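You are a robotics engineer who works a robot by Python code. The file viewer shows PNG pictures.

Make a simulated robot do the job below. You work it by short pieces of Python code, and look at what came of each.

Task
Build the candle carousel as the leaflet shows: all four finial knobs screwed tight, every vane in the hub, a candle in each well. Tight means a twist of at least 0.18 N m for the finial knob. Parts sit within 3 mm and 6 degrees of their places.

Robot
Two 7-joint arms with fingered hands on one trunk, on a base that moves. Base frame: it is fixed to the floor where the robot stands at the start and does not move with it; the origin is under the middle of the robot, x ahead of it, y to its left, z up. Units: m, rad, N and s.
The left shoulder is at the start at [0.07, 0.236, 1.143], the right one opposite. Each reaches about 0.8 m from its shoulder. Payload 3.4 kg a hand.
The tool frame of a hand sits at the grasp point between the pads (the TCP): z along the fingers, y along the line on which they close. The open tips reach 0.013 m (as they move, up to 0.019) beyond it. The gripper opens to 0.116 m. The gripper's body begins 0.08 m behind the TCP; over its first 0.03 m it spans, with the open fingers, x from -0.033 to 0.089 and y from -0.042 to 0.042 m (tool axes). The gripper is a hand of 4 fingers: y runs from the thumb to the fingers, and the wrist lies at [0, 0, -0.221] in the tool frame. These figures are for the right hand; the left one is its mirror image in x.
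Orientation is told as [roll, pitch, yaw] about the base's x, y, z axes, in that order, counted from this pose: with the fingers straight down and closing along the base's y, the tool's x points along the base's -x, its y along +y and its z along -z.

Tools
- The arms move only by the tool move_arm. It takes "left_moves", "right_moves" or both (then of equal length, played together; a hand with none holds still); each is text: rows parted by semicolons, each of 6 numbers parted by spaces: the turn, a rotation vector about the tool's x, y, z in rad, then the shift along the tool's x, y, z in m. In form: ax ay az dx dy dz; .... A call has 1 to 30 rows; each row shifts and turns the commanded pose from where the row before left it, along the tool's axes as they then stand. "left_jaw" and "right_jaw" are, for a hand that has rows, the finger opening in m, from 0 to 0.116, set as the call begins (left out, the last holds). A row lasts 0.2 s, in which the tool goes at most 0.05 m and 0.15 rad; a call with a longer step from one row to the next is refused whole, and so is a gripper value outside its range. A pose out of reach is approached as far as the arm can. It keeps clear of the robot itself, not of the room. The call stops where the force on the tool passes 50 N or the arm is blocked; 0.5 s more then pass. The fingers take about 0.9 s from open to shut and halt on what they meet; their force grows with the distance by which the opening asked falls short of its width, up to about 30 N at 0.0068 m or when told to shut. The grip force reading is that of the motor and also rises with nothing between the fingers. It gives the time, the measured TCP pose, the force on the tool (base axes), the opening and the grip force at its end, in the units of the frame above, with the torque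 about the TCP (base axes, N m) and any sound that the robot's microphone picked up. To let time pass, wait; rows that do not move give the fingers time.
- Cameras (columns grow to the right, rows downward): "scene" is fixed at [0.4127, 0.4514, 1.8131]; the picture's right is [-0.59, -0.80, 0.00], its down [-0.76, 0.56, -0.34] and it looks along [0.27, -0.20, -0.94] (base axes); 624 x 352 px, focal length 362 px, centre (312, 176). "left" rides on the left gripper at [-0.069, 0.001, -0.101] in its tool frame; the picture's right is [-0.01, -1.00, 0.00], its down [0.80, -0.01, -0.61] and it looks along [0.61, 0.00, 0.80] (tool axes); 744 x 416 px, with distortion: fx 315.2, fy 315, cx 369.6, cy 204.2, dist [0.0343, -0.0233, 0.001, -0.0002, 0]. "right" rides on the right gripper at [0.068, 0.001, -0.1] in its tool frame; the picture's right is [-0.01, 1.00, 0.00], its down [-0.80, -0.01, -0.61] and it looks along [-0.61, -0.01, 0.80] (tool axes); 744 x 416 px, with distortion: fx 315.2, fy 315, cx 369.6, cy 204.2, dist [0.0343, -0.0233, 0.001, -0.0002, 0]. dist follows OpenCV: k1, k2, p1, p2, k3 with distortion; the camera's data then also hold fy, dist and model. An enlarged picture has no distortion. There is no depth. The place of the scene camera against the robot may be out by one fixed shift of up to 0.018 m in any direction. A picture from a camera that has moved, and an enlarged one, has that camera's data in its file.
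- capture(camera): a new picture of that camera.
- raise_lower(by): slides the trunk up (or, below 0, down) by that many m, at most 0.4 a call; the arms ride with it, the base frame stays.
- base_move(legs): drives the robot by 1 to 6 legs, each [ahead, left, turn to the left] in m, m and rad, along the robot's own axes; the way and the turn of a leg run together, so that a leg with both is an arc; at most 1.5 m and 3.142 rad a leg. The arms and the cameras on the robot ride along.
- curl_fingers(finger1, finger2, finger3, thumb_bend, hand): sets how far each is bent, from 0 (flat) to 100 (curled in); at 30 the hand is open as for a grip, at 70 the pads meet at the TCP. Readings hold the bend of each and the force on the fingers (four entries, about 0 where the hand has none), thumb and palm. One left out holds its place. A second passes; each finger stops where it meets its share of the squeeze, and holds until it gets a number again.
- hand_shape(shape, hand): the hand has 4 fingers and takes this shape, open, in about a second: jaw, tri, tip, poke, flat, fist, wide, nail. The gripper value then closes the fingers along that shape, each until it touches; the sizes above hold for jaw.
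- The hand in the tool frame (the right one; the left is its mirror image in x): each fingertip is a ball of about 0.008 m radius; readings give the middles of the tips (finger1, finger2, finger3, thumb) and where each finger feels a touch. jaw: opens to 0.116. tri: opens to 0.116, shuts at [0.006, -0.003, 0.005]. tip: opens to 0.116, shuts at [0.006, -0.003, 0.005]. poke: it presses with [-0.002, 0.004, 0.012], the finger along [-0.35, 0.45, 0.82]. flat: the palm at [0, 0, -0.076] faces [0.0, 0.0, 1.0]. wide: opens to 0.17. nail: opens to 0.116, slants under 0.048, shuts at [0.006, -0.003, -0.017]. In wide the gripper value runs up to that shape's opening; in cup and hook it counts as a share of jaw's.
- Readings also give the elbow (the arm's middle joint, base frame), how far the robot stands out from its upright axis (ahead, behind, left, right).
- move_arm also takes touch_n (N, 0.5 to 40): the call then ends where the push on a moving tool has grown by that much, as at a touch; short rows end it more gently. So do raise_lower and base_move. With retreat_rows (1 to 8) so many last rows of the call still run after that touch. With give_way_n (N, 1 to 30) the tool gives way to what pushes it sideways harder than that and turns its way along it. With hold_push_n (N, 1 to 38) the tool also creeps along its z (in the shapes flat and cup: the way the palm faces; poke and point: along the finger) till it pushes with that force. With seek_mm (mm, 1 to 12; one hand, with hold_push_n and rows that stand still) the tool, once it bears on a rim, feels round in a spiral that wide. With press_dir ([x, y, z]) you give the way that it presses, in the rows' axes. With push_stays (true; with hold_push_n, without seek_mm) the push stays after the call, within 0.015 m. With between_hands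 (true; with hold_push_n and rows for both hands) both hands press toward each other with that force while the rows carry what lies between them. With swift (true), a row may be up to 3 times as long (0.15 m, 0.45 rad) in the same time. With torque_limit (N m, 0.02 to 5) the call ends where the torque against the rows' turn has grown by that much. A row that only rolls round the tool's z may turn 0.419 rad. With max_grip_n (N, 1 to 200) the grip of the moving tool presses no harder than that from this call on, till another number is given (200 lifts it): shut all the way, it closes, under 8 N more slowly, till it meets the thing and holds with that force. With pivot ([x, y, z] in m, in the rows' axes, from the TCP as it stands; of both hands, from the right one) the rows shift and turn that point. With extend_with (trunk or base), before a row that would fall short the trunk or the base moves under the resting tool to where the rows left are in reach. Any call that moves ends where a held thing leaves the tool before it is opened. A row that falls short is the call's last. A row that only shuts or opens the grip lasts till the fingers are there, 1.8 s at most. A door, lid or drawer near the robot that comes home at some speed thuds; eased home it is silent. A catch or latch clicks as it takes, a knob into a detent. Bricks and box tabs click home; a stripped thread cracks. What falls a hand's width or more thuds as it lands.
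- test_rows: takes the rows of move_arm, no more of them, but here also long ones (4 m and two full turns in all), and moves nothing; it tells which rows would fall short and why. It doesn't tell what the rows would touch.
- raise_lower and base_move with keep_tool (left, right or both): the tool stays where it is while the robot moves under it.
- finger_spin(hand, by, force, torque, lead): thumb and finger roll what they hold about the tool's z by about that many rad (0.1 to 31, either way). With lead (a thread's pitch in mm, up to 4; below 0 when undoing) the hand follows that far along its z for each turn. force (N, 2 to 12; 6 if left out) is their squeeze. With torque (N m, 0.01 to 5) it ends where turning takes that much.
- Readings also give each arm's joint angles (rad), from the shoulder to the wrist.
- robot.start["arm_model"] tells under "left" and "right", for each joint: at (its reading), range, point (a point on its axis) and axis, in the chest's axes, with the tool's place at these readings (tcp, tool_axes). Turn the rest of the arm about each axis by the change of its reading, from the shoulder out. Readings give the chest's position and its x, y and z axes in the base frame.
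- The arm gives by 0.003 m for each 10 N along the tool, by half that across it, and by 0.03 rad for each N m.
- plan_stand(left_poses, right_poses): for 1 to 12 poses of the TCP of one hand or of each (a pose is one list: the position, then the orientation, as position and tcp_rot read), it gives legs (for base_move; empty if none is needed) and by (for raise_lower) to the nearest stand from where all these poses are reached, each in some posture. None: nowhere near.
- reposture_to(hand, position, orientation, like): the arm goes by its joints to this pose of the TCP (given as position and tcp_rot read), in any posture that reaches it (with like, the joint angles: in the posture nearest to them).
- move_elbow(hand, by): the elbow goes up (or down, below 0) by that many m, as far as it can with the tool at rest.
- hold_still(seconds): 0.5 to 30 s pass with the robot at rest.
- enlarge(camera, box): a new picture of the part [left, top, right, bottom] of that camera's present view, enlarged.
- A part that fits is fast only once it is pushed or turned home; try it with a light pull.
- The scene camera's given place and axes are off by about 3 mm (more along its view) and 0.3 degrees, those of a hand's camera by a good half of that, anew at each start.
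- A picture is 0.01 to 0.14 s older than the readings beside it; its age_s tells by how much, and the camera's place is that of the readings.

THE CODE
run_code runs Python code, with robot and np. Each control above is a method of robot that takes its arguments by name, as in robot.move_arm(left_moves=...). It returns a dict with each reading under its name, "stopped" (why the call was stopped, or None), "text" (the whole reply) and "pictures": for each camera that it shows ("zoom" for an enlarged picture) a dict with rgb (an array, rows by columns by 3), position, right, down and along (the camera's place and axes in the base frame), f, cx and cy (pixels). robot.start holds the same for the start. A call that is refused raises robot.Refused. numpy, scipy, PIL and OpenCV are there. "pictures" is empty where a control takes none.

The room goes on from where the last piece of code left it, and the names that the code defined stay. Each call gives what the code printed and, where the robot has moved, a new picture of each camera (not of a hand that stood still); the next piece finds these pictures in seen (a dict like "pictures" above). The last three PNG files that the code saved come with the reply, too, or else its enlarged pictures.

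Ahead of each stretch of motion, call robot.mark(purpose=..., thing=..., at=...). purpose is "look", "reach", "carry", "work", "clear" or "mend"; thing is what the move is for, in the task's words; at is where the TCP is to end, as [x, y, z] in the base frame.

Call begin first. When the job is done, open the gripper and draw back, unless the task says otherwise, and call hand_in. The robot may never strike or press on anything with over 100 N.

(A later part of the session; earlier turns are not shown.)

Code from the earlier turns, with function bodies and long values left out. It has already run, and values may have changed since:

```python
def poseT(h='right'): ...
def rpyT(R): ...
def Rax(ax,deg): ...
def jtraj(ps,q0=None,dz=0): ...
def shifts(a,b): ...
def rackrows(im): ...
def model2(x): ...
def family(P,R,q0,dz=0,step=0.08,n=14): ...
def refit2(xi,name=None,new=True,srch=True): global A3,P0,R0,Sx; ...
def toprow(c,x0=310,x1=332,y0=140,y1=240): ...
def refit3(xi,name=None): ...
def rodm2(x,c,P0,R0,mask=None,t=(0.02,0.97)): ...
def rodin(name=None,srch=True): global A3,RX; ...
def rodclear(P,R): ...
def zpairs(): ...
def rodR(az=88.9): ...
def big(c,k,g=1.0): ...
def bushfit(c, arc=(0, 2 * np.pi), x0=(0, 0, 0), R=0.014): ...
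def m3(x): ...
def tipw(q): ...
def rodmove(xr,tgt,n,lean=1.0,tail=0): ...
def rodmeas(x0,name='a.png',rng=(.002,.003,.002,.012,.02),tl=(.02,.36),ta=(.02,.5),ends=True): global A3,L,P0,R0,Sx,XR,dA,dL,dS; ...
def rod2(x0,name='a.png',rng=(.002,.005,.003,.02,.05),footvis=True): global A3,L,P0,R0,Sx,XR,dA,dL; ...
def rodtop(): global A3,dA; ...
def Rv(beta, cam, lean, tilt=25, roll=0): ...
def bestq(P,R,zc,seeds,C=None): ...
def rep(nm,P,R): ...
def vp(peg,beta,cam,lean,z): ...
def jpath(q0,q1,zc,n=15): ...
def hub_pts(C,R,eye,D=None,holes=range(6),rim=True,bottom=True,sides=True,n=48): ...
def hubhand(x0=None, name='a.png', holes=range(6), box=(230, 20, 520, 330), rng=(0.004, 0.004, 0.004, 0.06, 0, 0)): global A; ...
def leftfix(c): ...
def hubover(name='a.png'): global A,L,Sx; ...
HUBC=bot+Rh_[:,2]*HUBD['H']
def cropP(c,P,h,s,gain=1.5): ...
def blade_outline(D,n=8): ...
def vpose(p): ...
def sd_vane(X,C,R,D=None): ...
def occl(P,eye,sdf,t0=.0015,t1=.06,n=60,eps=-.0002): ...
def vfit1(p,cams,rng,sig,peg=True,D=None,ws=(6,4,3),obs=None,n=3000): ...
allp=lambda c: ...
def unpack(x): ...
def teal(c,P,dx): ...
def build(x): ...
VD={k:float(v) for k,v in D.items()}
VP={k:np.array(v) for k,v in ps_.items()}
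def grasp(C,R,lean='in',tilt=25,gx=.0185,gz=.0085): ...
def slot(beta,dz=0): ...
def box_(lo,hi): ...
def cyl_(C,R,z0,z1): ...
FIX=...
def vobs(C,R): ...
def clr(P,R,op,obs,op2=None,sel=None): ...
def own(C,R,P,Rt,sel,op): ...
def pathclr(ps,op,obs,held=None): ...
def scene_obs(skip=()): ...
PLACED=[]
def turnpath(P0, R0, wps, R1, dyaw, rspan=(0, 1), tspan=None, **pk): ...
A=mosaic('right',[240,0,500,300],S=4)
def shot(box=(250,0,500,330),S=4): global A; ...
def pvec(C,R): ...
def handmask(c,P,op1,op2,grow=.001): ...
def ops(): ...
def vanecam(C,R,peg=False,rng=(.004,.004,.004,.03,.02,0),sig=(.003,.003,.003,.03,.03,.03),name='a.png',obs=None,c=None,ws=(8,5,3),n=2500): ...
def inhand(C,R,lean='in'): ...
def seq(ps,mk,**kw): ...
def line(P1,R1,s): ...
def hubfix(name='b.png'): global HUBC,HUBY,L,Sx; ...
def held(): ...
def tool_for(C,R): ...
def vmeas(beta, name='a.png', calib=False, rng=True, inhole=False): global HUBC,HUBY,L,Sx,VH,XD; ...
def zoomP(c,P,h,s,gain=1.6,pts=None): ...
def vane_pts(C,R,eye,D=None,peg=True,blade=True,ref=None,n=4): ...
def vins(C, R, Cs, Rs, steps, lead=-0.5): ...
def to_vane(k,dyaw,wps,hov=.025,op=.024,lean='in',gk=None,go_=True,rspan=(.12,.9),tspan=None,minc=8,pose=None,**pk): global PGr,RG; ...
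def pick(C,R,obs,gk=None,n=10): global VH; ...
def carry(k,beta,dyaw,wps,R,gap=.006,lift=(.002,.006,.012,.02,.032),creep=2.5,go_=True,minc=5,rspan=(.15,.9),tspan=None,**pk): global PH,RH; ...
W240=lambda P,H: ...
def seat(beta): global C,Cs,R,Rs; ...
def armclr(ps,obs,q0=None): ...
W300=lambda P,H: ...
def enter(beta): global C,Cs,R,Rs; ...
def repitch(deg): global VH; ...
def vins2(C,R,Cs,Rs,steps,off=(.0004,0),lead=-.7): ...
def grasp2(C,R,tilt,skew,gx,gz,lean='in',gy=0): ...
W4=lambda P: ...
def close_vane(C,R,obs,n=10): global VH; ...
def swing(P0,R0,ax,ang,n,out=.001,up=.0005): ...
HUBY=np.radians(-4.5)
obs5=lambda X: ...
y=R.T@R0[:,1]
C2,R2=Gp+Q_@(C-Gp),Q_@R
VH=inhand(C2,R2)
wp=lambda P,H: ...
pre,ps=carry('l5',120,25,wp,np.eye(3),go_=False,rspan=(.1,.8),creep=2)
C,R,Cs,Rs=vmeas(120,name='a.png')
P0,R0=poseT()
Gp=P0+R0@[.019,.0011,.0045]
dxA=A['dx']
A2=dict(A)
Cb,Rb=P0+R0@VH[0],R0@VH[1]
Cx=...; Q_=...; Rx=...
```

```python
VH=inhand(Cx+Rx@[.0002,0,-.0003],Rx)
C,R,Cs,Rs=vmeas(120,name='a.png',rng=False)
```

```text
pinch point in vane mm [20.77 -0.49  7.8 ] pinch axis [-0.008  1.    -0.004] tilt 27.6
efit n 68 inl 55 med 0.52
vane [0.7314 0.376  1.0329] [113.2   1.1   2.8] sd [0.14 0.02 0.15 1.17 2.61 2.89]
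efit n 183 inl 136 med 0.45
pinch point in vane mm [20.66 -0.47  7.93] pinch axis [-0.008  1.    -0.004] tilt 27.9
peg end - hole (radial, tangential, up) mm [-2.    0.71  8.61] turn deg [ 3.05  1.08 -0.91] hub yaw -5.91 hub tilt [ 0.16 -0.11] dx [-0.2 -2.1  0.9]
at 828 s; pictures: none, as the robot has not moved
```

View /workdir/runs/start0/a.png

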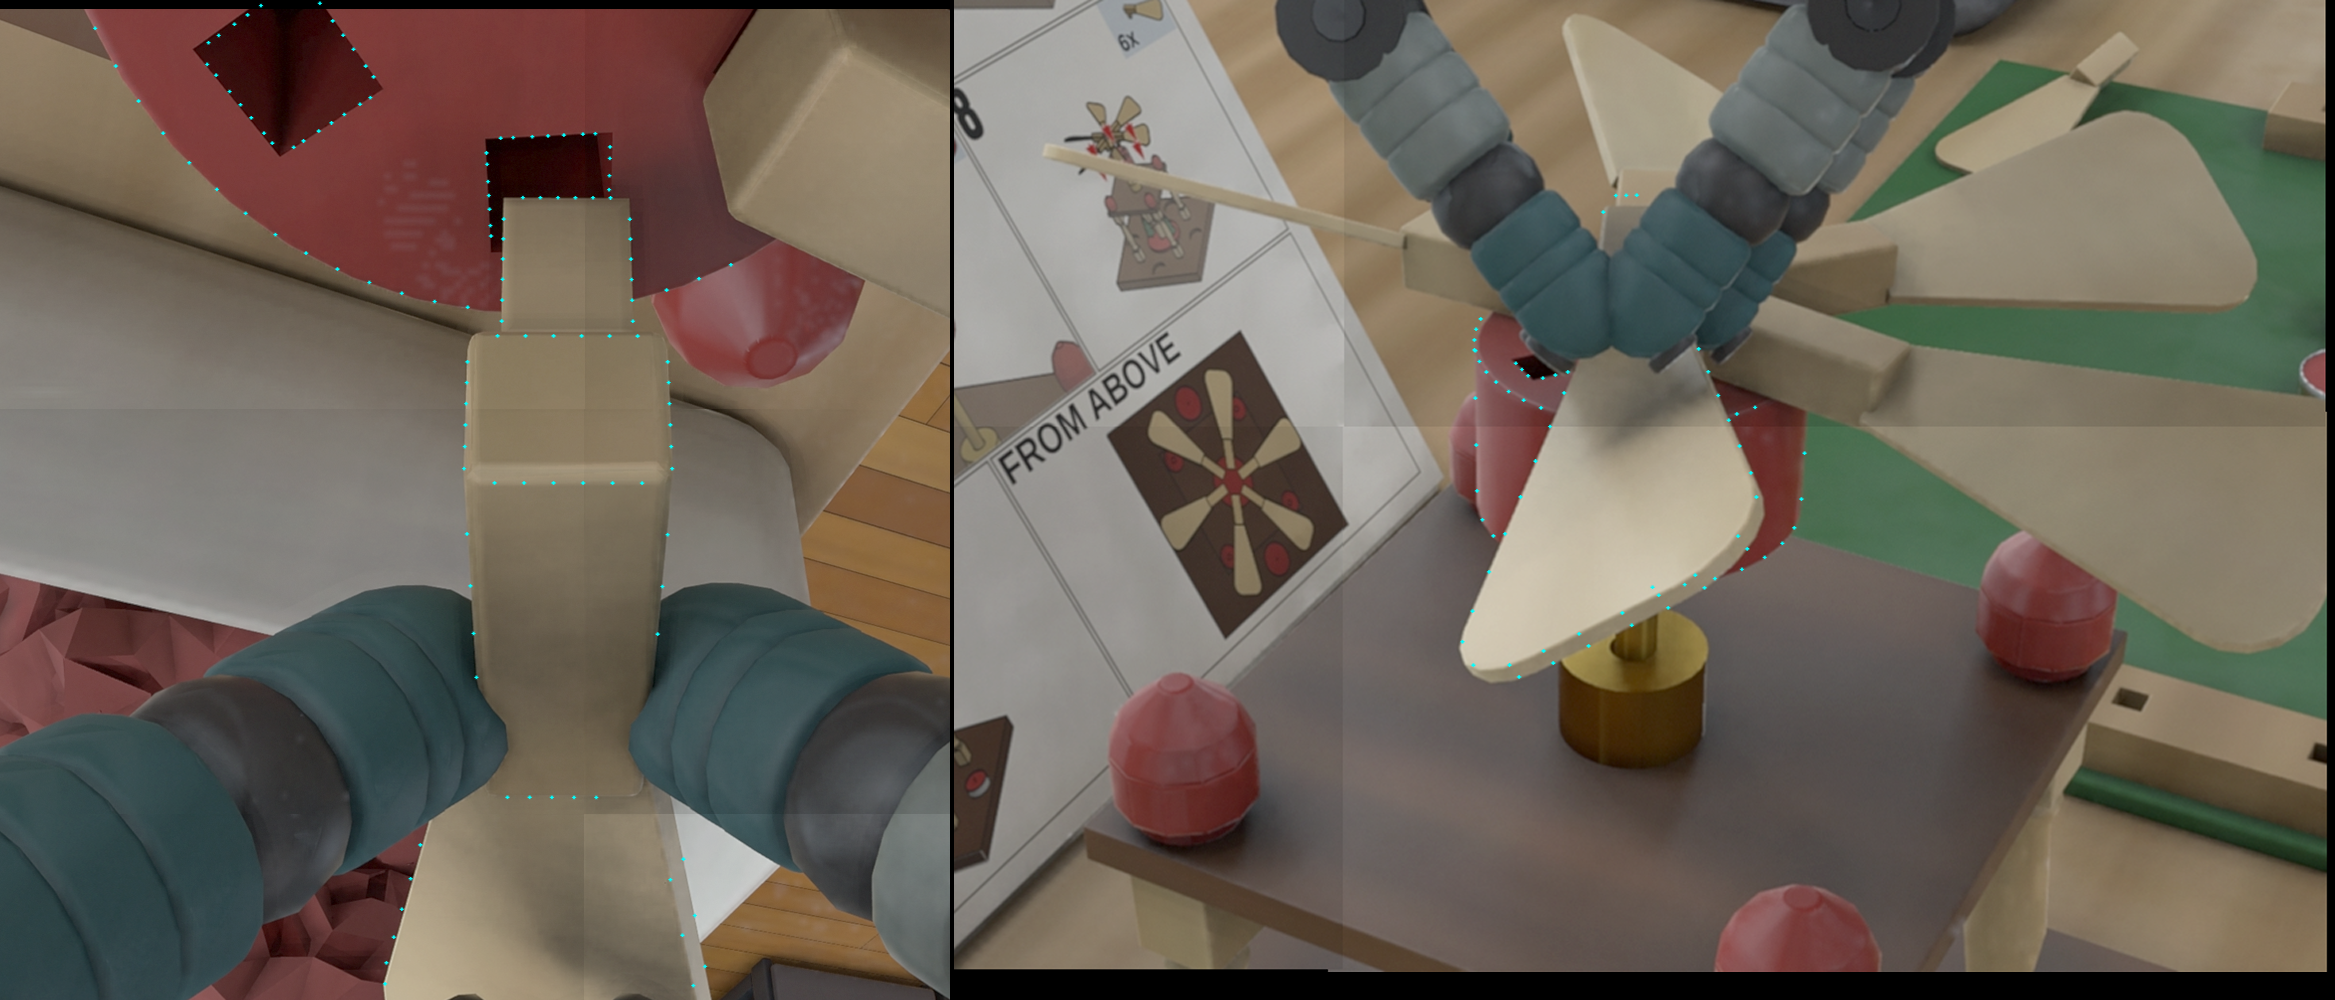

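```python
z=(Rs.T@(C-R[:,2]*VD['pl']-Cs))[2];z1=.0033
seq(vins2(C,R,Cs,Rs,[(.45,z-(z-z1)*.25),(.85,z-(z-z1)*.6),(1,z-(z-z1)*.88),(1,z1)],off=(0,0),lead=-.6),('carry','vane'))
C,R,Cs,Rs=vmeas(120,name='a.png',rng=False)
```

```text
right uvz [0.7169 0.408  1.0491] rpy [ -0.1 -28.2 114.7] w 0.0045 gf 11.7 F [ 0.3  1.  -0.1] M [-0.01, 0.02, 0.0] ff [11.1, 0.0, 0.0, 0.0, 11.1, 0.0] q [ 1.68  0.26 -1.56  1.65 -1.17  1.2   0.9 ] zc 1.2012 t 829.0 stop None
  >> right_touch: [[0.0188, 0.0076, 0.004], -, -, [0.0186, -0.0047, 0.0038]]
efit n 68 inl 56 med 0.53
vane [0.7318 0.3766 1.0283] [114.2  -0.2  -0.1] sd [0.15 0.02 0.16 1.19 2.57 2.83]
efit n 168 inl 136 med 0.47
pinch point in vane mm [20.59 -0.46  8.01] pinch axis [-0.008  1.    -0.005] tilt 28.0
peg end - hole (radial, tangential, up) mm [-0.37  0.19  3.76] turn deg [ 0.13 -0.03  0.1 ] hub yaw -5.9 hub tilt [ 0.29 -0.08] dx [-1.3 -1.5  0.7]
at 829 s; pictures: scene, right
```

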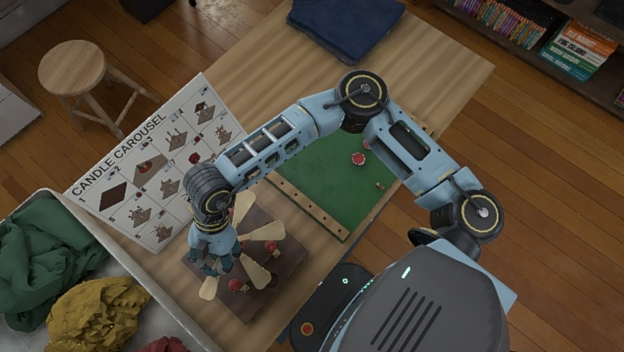

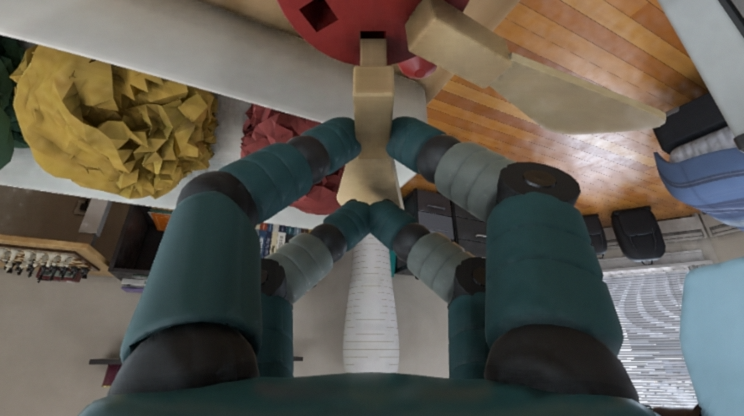

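View /workdir/runs/start0/a.png

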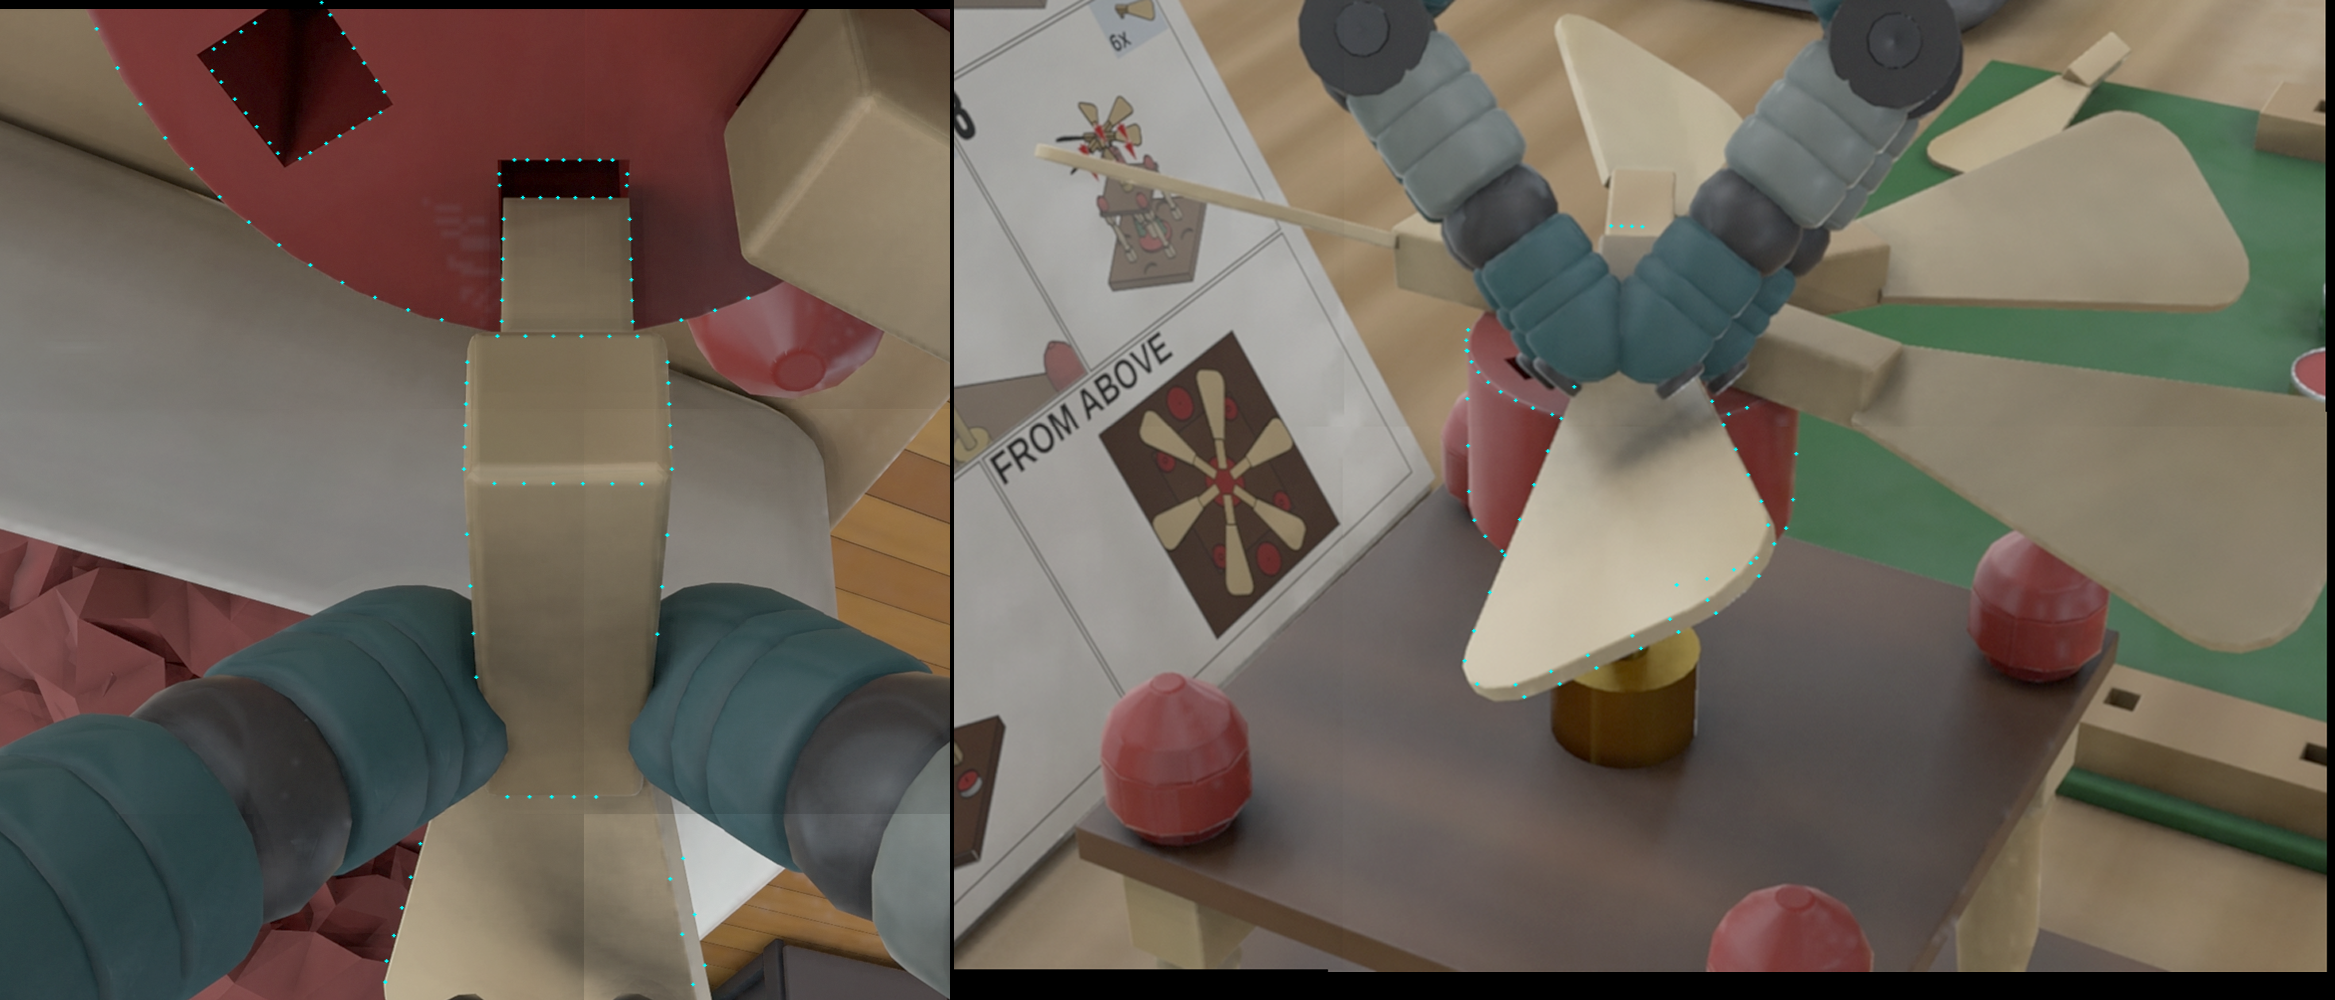

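```python
z=(Rs.T@(C-R[:,2]*VD['pl']-Cs))[2]
seq(vins2(C,R,Cs,Rs,[(.7,z-.0005),(1,z-.0014),(1,.001),(1,-.0002),(1,-.0015),(1,-.003)],off=(.0001,0),lead=-.4),('carry','vane'),touch_n=3)
C,R,Cs,Rs=vmeas(120,inhole=True,name='b.png')
```

```text
right uvz [0.7178 0.407  1.0423] rpy [ -0.3 -28.6 114.6] w 0.0035 gf 12.2 F [-0.4 -0.5  0. ] M [0.01, 0.01, 0.03] ff [11.3, 0.1, 0.0, 0.1, 11.2, 0.0] q [ 1.67  0.27 -1.56  1.66 -1.18  1.19  0.9 ] zc 1.2012 t 830.5 stop None
  >> right_touch: [[0.0187, 0.0055, 0.0043], -, -, [0.0189, -0.0056, 0.0054]]
efit n 49 inl 40 med 0.46
vane [0.731  0.3761 1.0212] [115.4  -2.1   2.4] sd [0.25 0.05 0.23 0.8  3.25 4.93]
efit n 140 inl 102 med 0.41
pinch point in vane mm [20.85  0.4   8.36] pinch axis [ 0.014  0.999 -0.045] tilt 26.4
peg end - hole (radial, tangential, up) mm [ 0.09 -0.1  -3.22] turn deg [ 2.42 -1.98  1.05] hub yaw -5.59 hub tilt [ 0.31 -0.09] dx [ 0.2 -0.9  1. ]
at 831 s; pictures: scene, right
```

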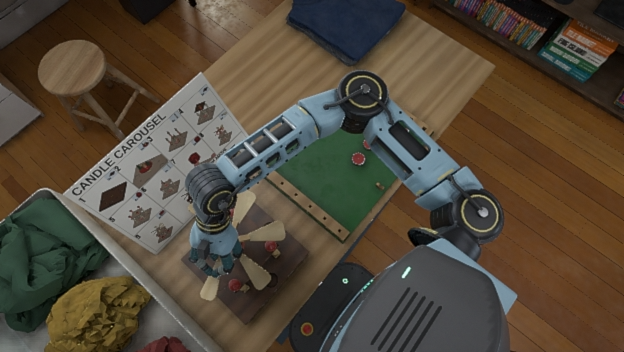

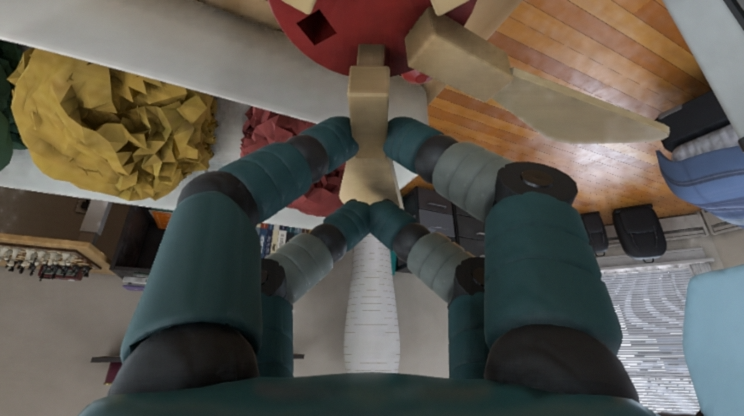

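View /workdir/runs/start0/b.png

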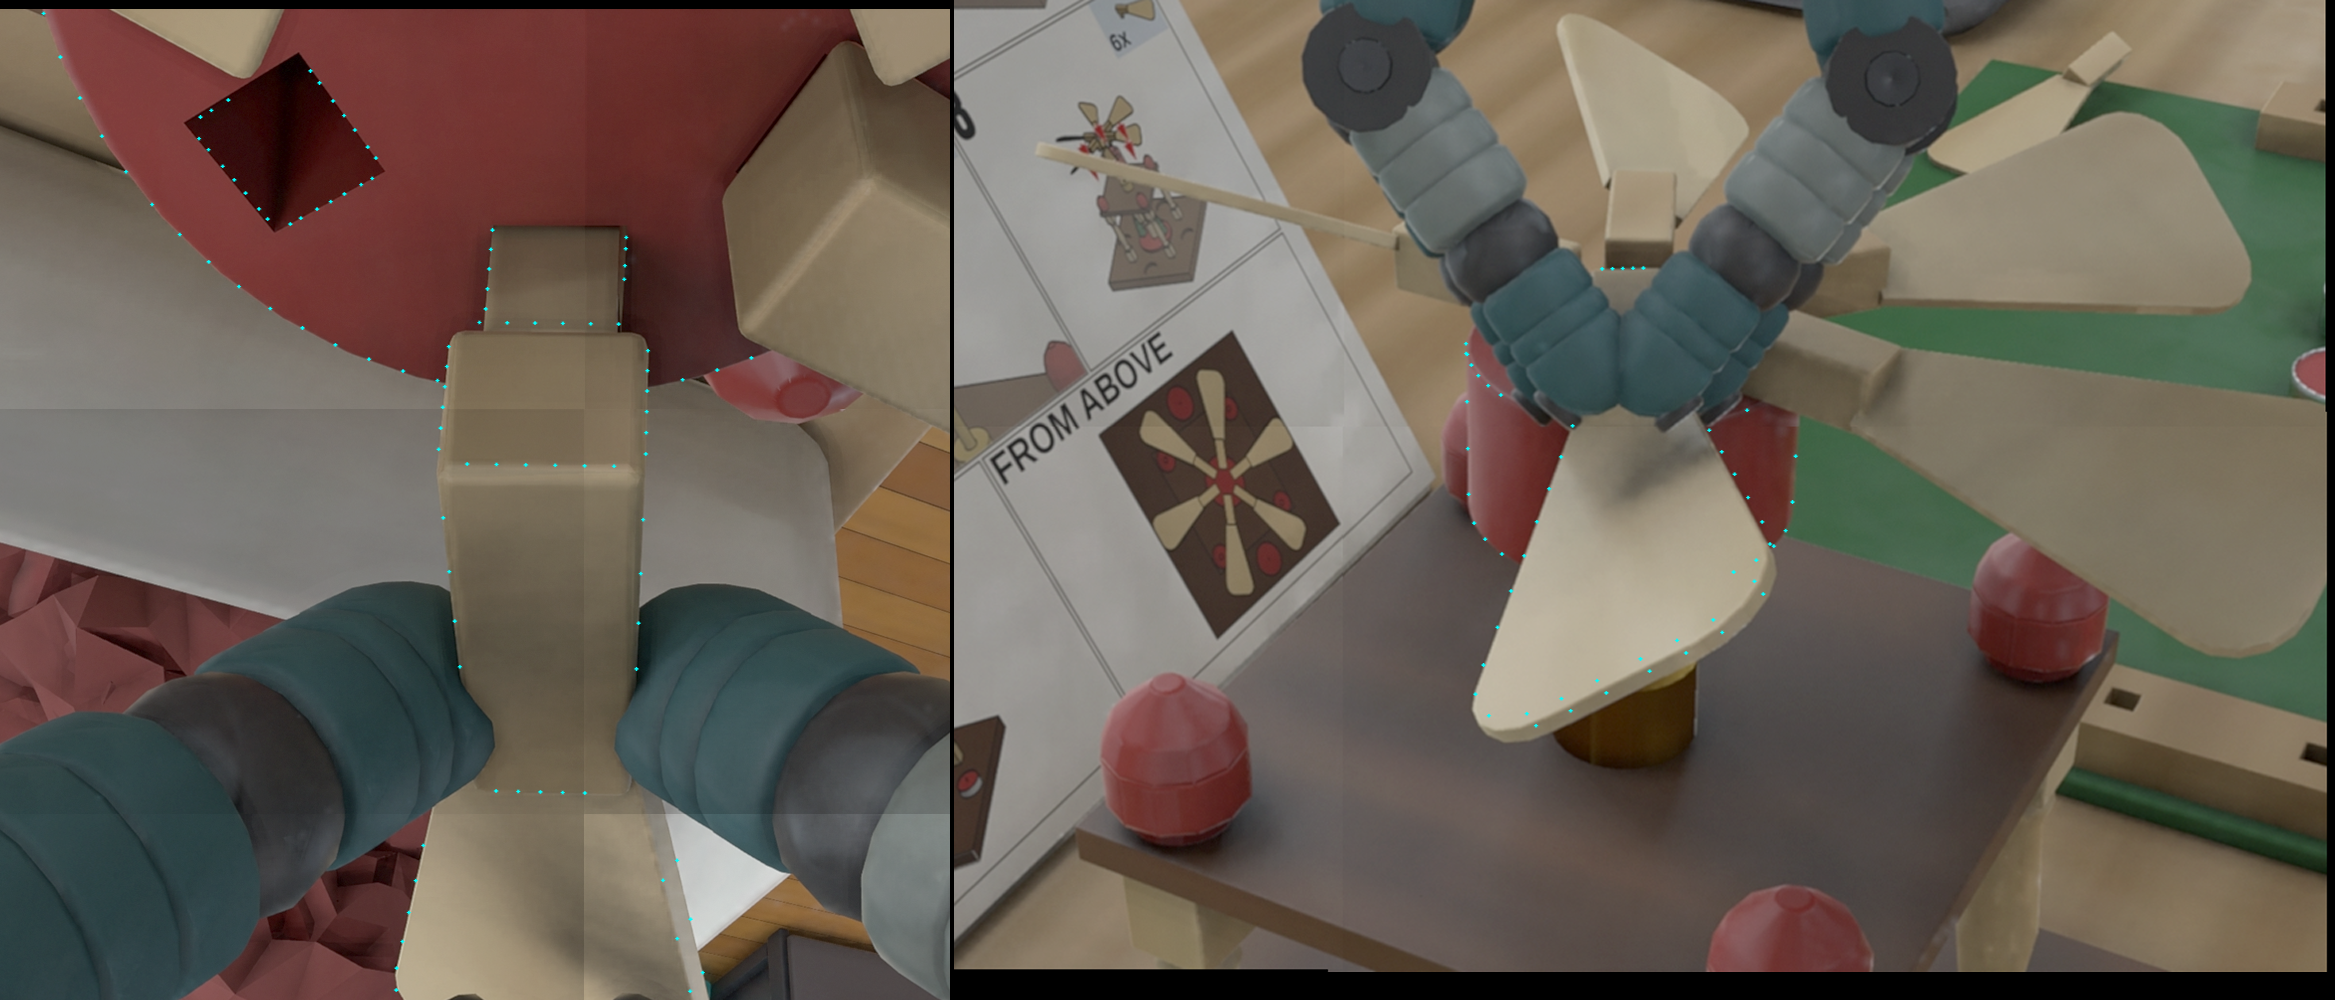

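```python
P0,R0=poseT();Gp=P0+R0@[.019,.0011-.0004,.0045]+A['dx'][:3]
g=Rs.T@(Gp-Cs);print(g*1000)
tgt=np.array([.0207,0,.0081-.0005]);d=Rs@(tgt-g);print(d*1000,(tgt-g)*1000)
lat=d*[1,1,0];ps=[(P0+lat*a+d*[0,0,1]*b,R0) for a,b in((.6,.12),(1,.35),(1,.62),(1,.84),(1,.96),(1,1))]
seq(ps,('work','vane'),touch_n=3)
C,R,Cs,Rs=vmeas(120,inhole=True,name='c.png')
```

```text
[20.1955 -0.6292 18.656 ]
[ -0.7648   0.2599 -11.0559] [  0.5045   0.6292 -11.056 ]
right uvz [0.7166 0.4082 1.0326] rpy [ -0.3 -28.6 114.6] w 0.0035 gf 12.1 F [ 0.1  0.6 -0.3] M [-0.08, -0.02, 0.02] ff [11.4, 0.0, 0.1, 0.0, 11.3, 0.0] q [ 1.65  0.27 -1.58  1.66 -1.19  1.17  0.9 ] zc 1.2012 t 832.1 stop None
  >> right_touch: [[0.0187, 0.0066, 0.0038], -, -, [0.0191, -0.0062, 0.0054]]
efit n 51 inl 43 med 0.36
vane [0.732  0.3775 1.0118] [115.5   0.4   1.8] sd [0.24 0.05 0.2  0.83 2.91 5.05]
efit n 109 inl 80 med 0.53
pinch point in vane mm [20.74  0.41  8.28] pinch axis [ 0.015  0.999 -0.038] tilt 29.0
peg end - hole (radial, tangential, up) mm [ -0.48   0.   -11.96] turn deg [ 1.37  0.16 -1.11] hub yaw -3.43 hub tilt [-0.36  0.26] dx [-1.7 -2.6  1.5]
at 832 s; pictures: scene, right
```

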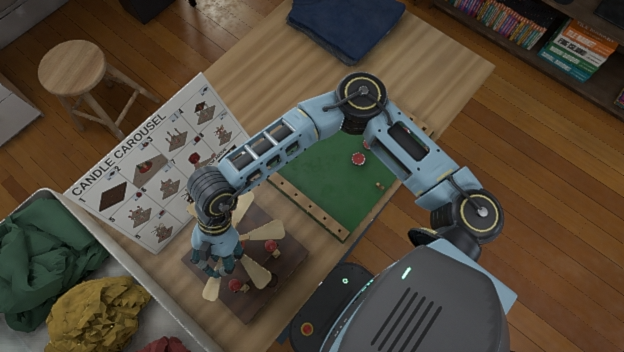

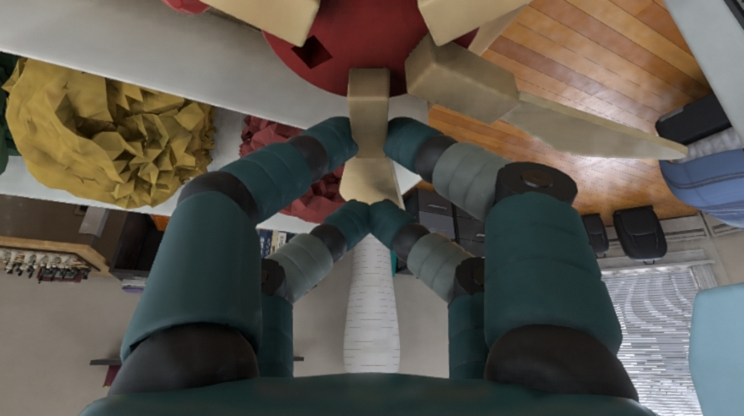

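View /workdir/runs/start0/c.png

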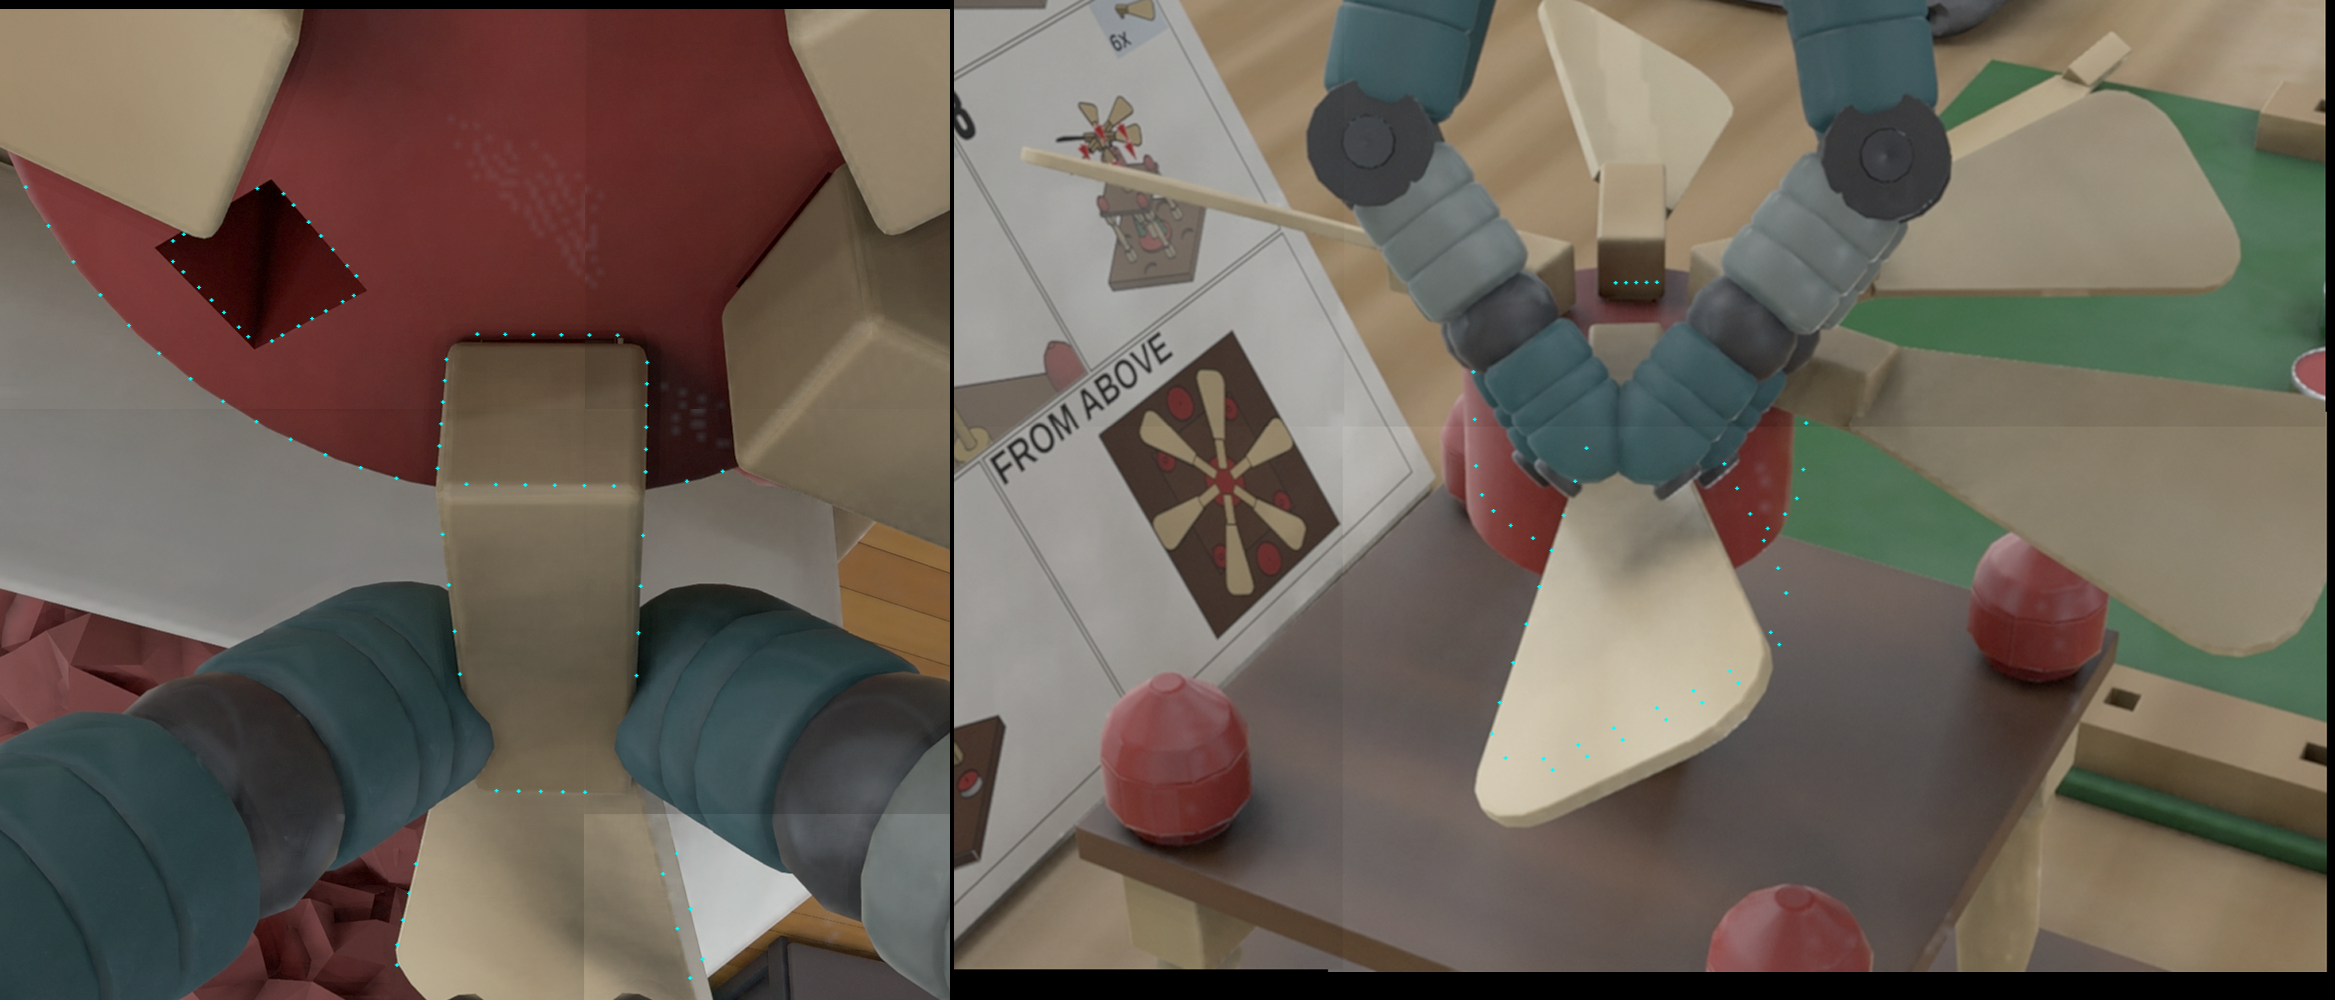

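```python
PLACED.append(120);print(PLACED,np.degrees(HUBY),HUBC)
C6,R6=vpose(VP['l6']);ob=scene_obs(['l6'])
for tilt in(24,27,30):
  for skew in(4,6,9):
    for gx in(.0185,.0205):
        Pg,Rg=grasp2(C6,R6,tilt,skew,gx,.0085,gy=-.0005)
        c=clr(Pg,Rg,.019,ob)
        Ps,Rs_=grasp2(*slot(60),tilt,skew*.3,gx,.008)
        o2={k:v for k,v in ob.items() if k in('v0','v120','hub')}
        print(tilt,skew,gx,{k:v for k,v in c.items() if v<12},clr(Ps,Rs_,.006,o2),clr(Ps,Rs_,.019,o2))
```

```text
[180, 240, 300, 0, 120] -3.428108260172955 [0.7382 0.3582 1.0124]
24 4 0.0185 {'mat': 0.8} {'hub': 3.8, 'v0': 5.3, 'v120': 6.9} {'v0': 3.1, 'v120': 4.8, 'hub': 5.5}
24 4 0.0205 {'mat': 0.5} {'hub': 5.2, 'v0': 6.8, 'v120': 8.4} {'v0': 4.4, 'v120': 6.1, 'hub': 6.9}
24 6 0.0185 {'mat': 1.3} {'hub': 3.9, 'v0': 5.2, 'v120': 7.1} {'v0': 2.9, 'v120': 5.0, 'hub': 5.6}
24 6 0.0205 {'mat': 1.0} {'hub': 5.3, 'v0': 6.6, 'v120': 8.5} {'v0': 4.2, 'v120': 6.4, 'hub': 7.0}
24 9 0.0185 {'mat': 2.1} {'hub': 3.8, 'v0': 4.9, 'v120': 7.3} {'v0': 2.5, 'v120': 5.2, 'hub': 5.6}
24 9 0.0205 {'mat': 1.8} {'hub': 5.2, 'v0': 6.2, 'v120': 8.7} {'v0': 3.8, 'v120': 6.7, 'hub': 7.1}
27 4 0.0185 {'mat': 0.7} {'hub': 3.8, 'v0': 4.7, 'v120': 6.3} {'v0': 2.5, 'v120': 4.2, 'hub': 5.5}
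27 4 0.0205 {'mat': 0.4} {'hub': 5.2, 'v0': 6.0, 'v120': 7.6} {'v0': 3.7, 'v120': 5.5, 'hub': 6.9}
27 6 0.0185 {'mat': 1.2} {'hub': 3.9, 'v0': 4.5, 'v120': 6.4} {'v0': 2.3, 'v120': 4.5, 'hub': 5.6}
27 6 0.0205 {'mat': 0.9} {'hub': 5.2, 'v0': 5.8, 'v120': 7.9} {'v0': 3.5, 'v120': 5.7, 'hub': 7.0}
27 9 0.0185 {'mat': 2.0} {'hub': 3.7, 'v0': 4.3, 'v120': 6.7} {'v0': 1.9, 'v120': 4.7, 'hub': 5.6}
27 9 0.0205 {'mat': 1.7} {'hub': 5.2, 'v0': 5.4, 'v120': 8.1} {'v0': 3.2, 'v120': 6.0, 'hub': 7.1}
30 4 0.0185 {'mat': 0.6} {'hub': 3.8, 'v0': 4.1, 'v120': 5.7} {'v0': 1.9, 'v120': 3.6, 'hub': 5.4}
30 4 0.0205 {'mat': 0.3} {'hub': 5.1, 'v0': 5.2, 'v120': 6.8} {'v0': 3.1, 'v120': 4.8, 'hub': 6.9}
30 6 0.0185 {'mat': 1.1} {'hub': 3.9, 'v0': 3.9, 'v120': 5.8} {'v0': 1.6, 'v120': 3.8, 'hub': 5.6}
30 6 0.0205 {'mat': 0.8} {'v0': 5.0, 'hub': 5.2, 'v120': 7.0} {'v0': 2.9, 'v120': 5.0, 'hub': 7.0}
30 9 0.0185 {'mat': 1.9} {'v0': 3.6, 'hub': 3.7, 'v120': 6.0} {'v0': 1.2, 'v120': 4.2, 'hub': 5.5}
30 9 0.0205 {'mat': 1.6} {'v0': 4.6, 'hub': 5.2, 'v120': 7.4} {'v0': 2.5, 'v120': 5.4, 'hub': 7.0}
at 832 s; pictures: none, as the robot has not moved
```

```python
G6=dict(tilt=25,skew=8,gx=.0205,gz=.0083,gy=-.0005)
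pose6=grasp2(C6,R6,**G6);print(pose6[0],rpyT(pose6[1]))
wp=lambda P:[np.r_[P[0]+.005,P[1]-.02,1.10],np.r_[.76,.12,1.07],np.r_[pose6[0][0],pose6[0][1]+.01,.91]]
pre,ps=to_vane('l6',-31,wp,op=.019,pose=pose6,go_=False,rspan=(.15,.85))
print(pathclr(pre,.019,scene_obs()))
print(np.array(jtraj(pre+ps))[::3].round(2));print(armclr(pre+ps,scene_obs()))
```

```text
[ 0.8308 -0.245   0.8155] [-23.8734 -13.5999  85.7405]
25 [('v120', 15.9), ('v120', 24.5), ('v180', 34.3), ('v180', 45.1), ('v240', 47.8), ('v240', 44.2), ('v240', 47.3), ('v300', 53.5), ('v300', 69.9), ('v300', 87.8), ('v300', 113.9), ('v300', 144.4), ('v300', 178.5), ('c4', 197.6), ('c4', 181.2), ('mat', 168.2), ('mat', 151.5), ('mat', 134.9), ('l6', 112.0), ('l6', 84.2), ('l6', 57.8), ('l6', 36.5), ('l6', 22.2), ('l6', 13.7), ('l6', 11.1)]
every row is in reach
[('v120', -0.9), ('v120', -0.9), ('v120', -0.9), ('v120', 1.8), ('v120', 13.0)]
[[ 1.65  0.26 -1.58  1.64 -1.19  1.17  0.89  0.  ]
 [ 1.67  0.26 -1.56  1.63 -1.17  1.19  0.89  0.  ]
 [ 1.7   0.27 -1.53  1.63 -1.14  1.24  0.89  0.  ]
 [ 1.73  0.45 -1.48  1.72 -1.08  1.32  0.83  0.  ]
 [ 1.71  0.84 -1.49  1.94 -1.13  1.34  0.75  0.  ]
 [ 1.69  1.22 -1.5   2.04 -1.22  1.35  0.6   0.  ]
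 [ 1.61  1.47 -1.56  1.99 -1.34  1.24  0.4   0.  ]
 [ 1.52  1.58 -1.64  1.81 -1.39  1.06  0.2   0.  ]
 [ 1.44  1.52 -1.72  1.46 -1.27  0.89 -0.07  0.  ]
 [ 1.32  1.4  -1.78  1.23 -1.06  0.77 -0.31  0.  ]]
((147, 'v240'), 0.47)
at 832 s; pictures: scene
```

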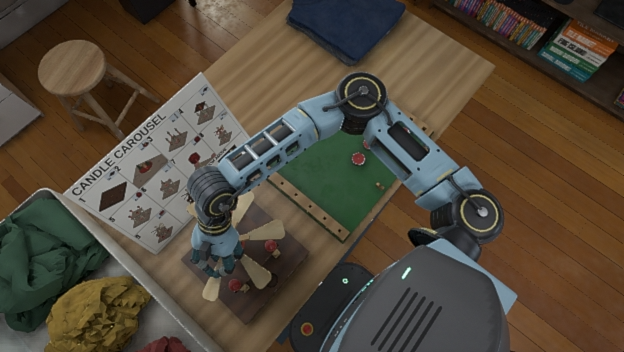

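```python
to_vane('l6',-31,wp,op=.019,pose=pose6,rspan=(.15,.85))
shot();C,R=vanecam(C6,R6,peg=True,obs=FIX['mat'],rng=(.005,.005,.004,.04,.02,.03))
```

```text
25 [('v120', 15.9), ('v120', 24.5), ('v180', 34.3), ('v180', 45.1), ('v240', 47.8), ('v240', 44.2), ('v240', 47.3), ('v300', 53.5), ('v300', 69.9), ('v300', 87.8), ('v300', 113.9), ('v300', 144.4), ('v300', 178.5), ('c4', 197.6), ('c4', 181.2), ('mat', 168.2), ('mat', 151.5), ('mat', 134.9), ('l6', 112.0), ('l6', 84.2), ('l6', 57.8), ('l6', 36.5), ('l6', 22.2), ('l6', 13.7), ('l6', 11.1)]
every row is in reach
right uvz [0.7165 0.4067 1.0547] rpy [ -0.3 -28.6 114.6] w 0.0205 gf 0.1 F [-0.6  0.1 -0.3] M [-0.02, 0.02, 0.0] ff [0.1, 0.0, 0.0, 0.0, 0.1, 0.0] q [ 1.69  0.27 -1.55  1.65 -1.16  1.21  0.91] zc 1.2012 t 834.3 stop None
right uvz [ 0.8276 -0.2459  0.8391] rpy [-23.5 -13.5  85.6] w 0.0206 gf 0.1 F [ 0.7 -1.1 -0.6] M [0.01, 0.02, 0.04] ff [0.0, 0.0, 0.1, 0.0, 0.0, 0.1] q [ 1.27  1.39 -1.76  1.2  -1.03  0.74 -0.34] zc 1.201 t 840.5 stop None
efit n 94 inl 81 med 0.26
vane [ 0.8306 -0.2836  0.8014] [ 75.7   9.  -31.6] sd [0.16 0.05 0.23 0.95 1.79 3.14]
at 841 s; pictures: scene, right, a.png
```

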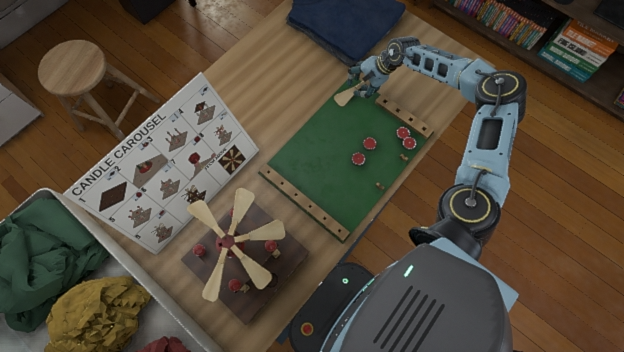

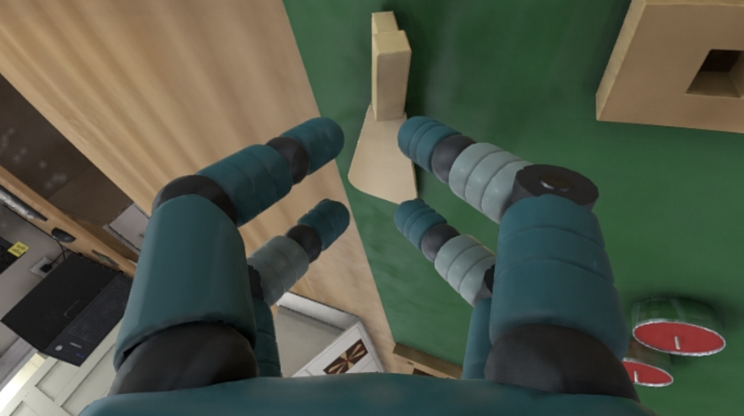

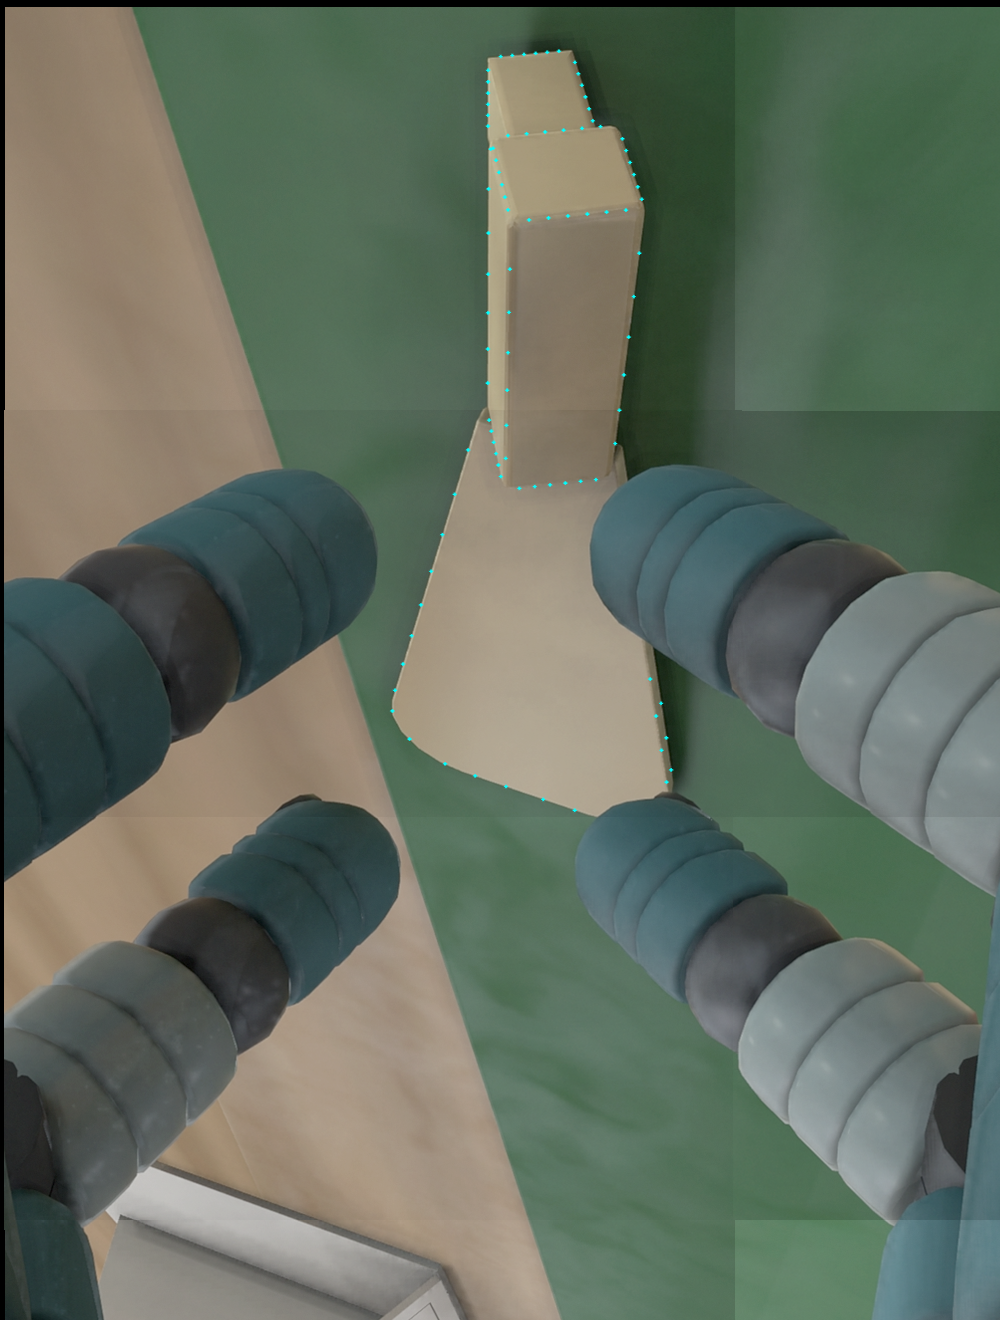

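```python
Pg,Rg=grasp2(C,R,**G6);P0,R0=poseT()
up=R@Rax([1,0,0],8)@[0,0,1];up=up-R[:,0]*[1,1,0]*(up@(R[:,0]*[1,1,0]));up/=up[2];print(up)
ob={'v':vobs(C,R),'mat':FIX['mat']}
ps=[(Pg+up*h*f+np.array([0,0,1])*h*(1-f)+(P0-Pg)*[1,1,0]*g,Rg) for h,f,g in((.021,.2,.7),(.016,.6,.3),(.0095,.9,0),(.0045,1,0),(.001,1,0),(0,1,0))]
for P_,R_ in ps: print(P_,clr(P_,R_,.0205,ob))
assert min(min(clr(P_,R_,.0205,ob).values()) for P_,R_ in ps)>0
seq(ps,('reach','vane'))
shot();C,R=vanecam(C,R,peg=True,obs=FIX['mat'],rng=(.003,.003,.003,.02,.01,0));inhand(C,R)
```

```text
[-0.4274  0.1126  1.    ]
[ 0.828  -0.2449  0.8355] {'v': 11.1, 'mat': 20.8}
[ 0.8272 -0.2438  0.8305] {'v': 8.7, 'mat': 15.8}
[ 0.8288 -0.2436  0.824 ] {'v': 4.6, 'mat': 9.3}
[ 0.8306 -0.2441  0.819 ] {'v': 2.6, 'mat': 4.3}
[ 0.8321 -0.2445  0.8155] {'mat': 0.8, 'v': 2.3}
[ 0.8325 -0.2446  0.8145] {'mat': -0.2, 'v': 2.4}
Traceback (most recent call last):
  File "code362", line 6, in <module>
    assert min(min(clr(P_,R_,.0205,ob).values()) for P_,R_ in ps)>0
           ^^^^^^^^^^^^^^^^^^^^^^^^^^^^^^^^^^^^^^^^^^^^^^^^^^^^^^^^
AssertionError
at 841 s; pictures: none, as the robot has not moved
```

```python
seq(ps,('reach','vane'))
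shot();C,R=vanecam(C,R,peg=True,obs=FIX['mat'],rng=(.003,.003,.003,.02,.01,0));inhand(C,R)
```

```text
right uvz [ 0.8307 -0.2459  0.8128] rpy [-23.7 -13.7  85.7] w 0.0206 gf 0.0 F [-0.2  0.7  0.1] M [0.0, 0.0, 0.03] ff [1.0, 0.0, 0.0, 0.0, 0.0, 0.0] q [ 1.19  1.32 -1.76  1.12 -0.94  0.7  -0.42] zc 1.2011 t 842.1 stop None
  >> right_touch: [[0.0236, 0.0184, 0.0142], -, -, -]
efit n 89 inl 74 med 0.29
vane [ 0.8307 -0.2841  0.8023] [ 75.8   9.3 -31.6] sd [0.16 0.04 0.2  1.17 1.58 2.78]
pinch point in vane mm [20.6  -0.05  7.7 ] pinch axis [-0.001  0.99   0.141] tilt 25.1
at 842 s; pictures: scene, right, a.png
```

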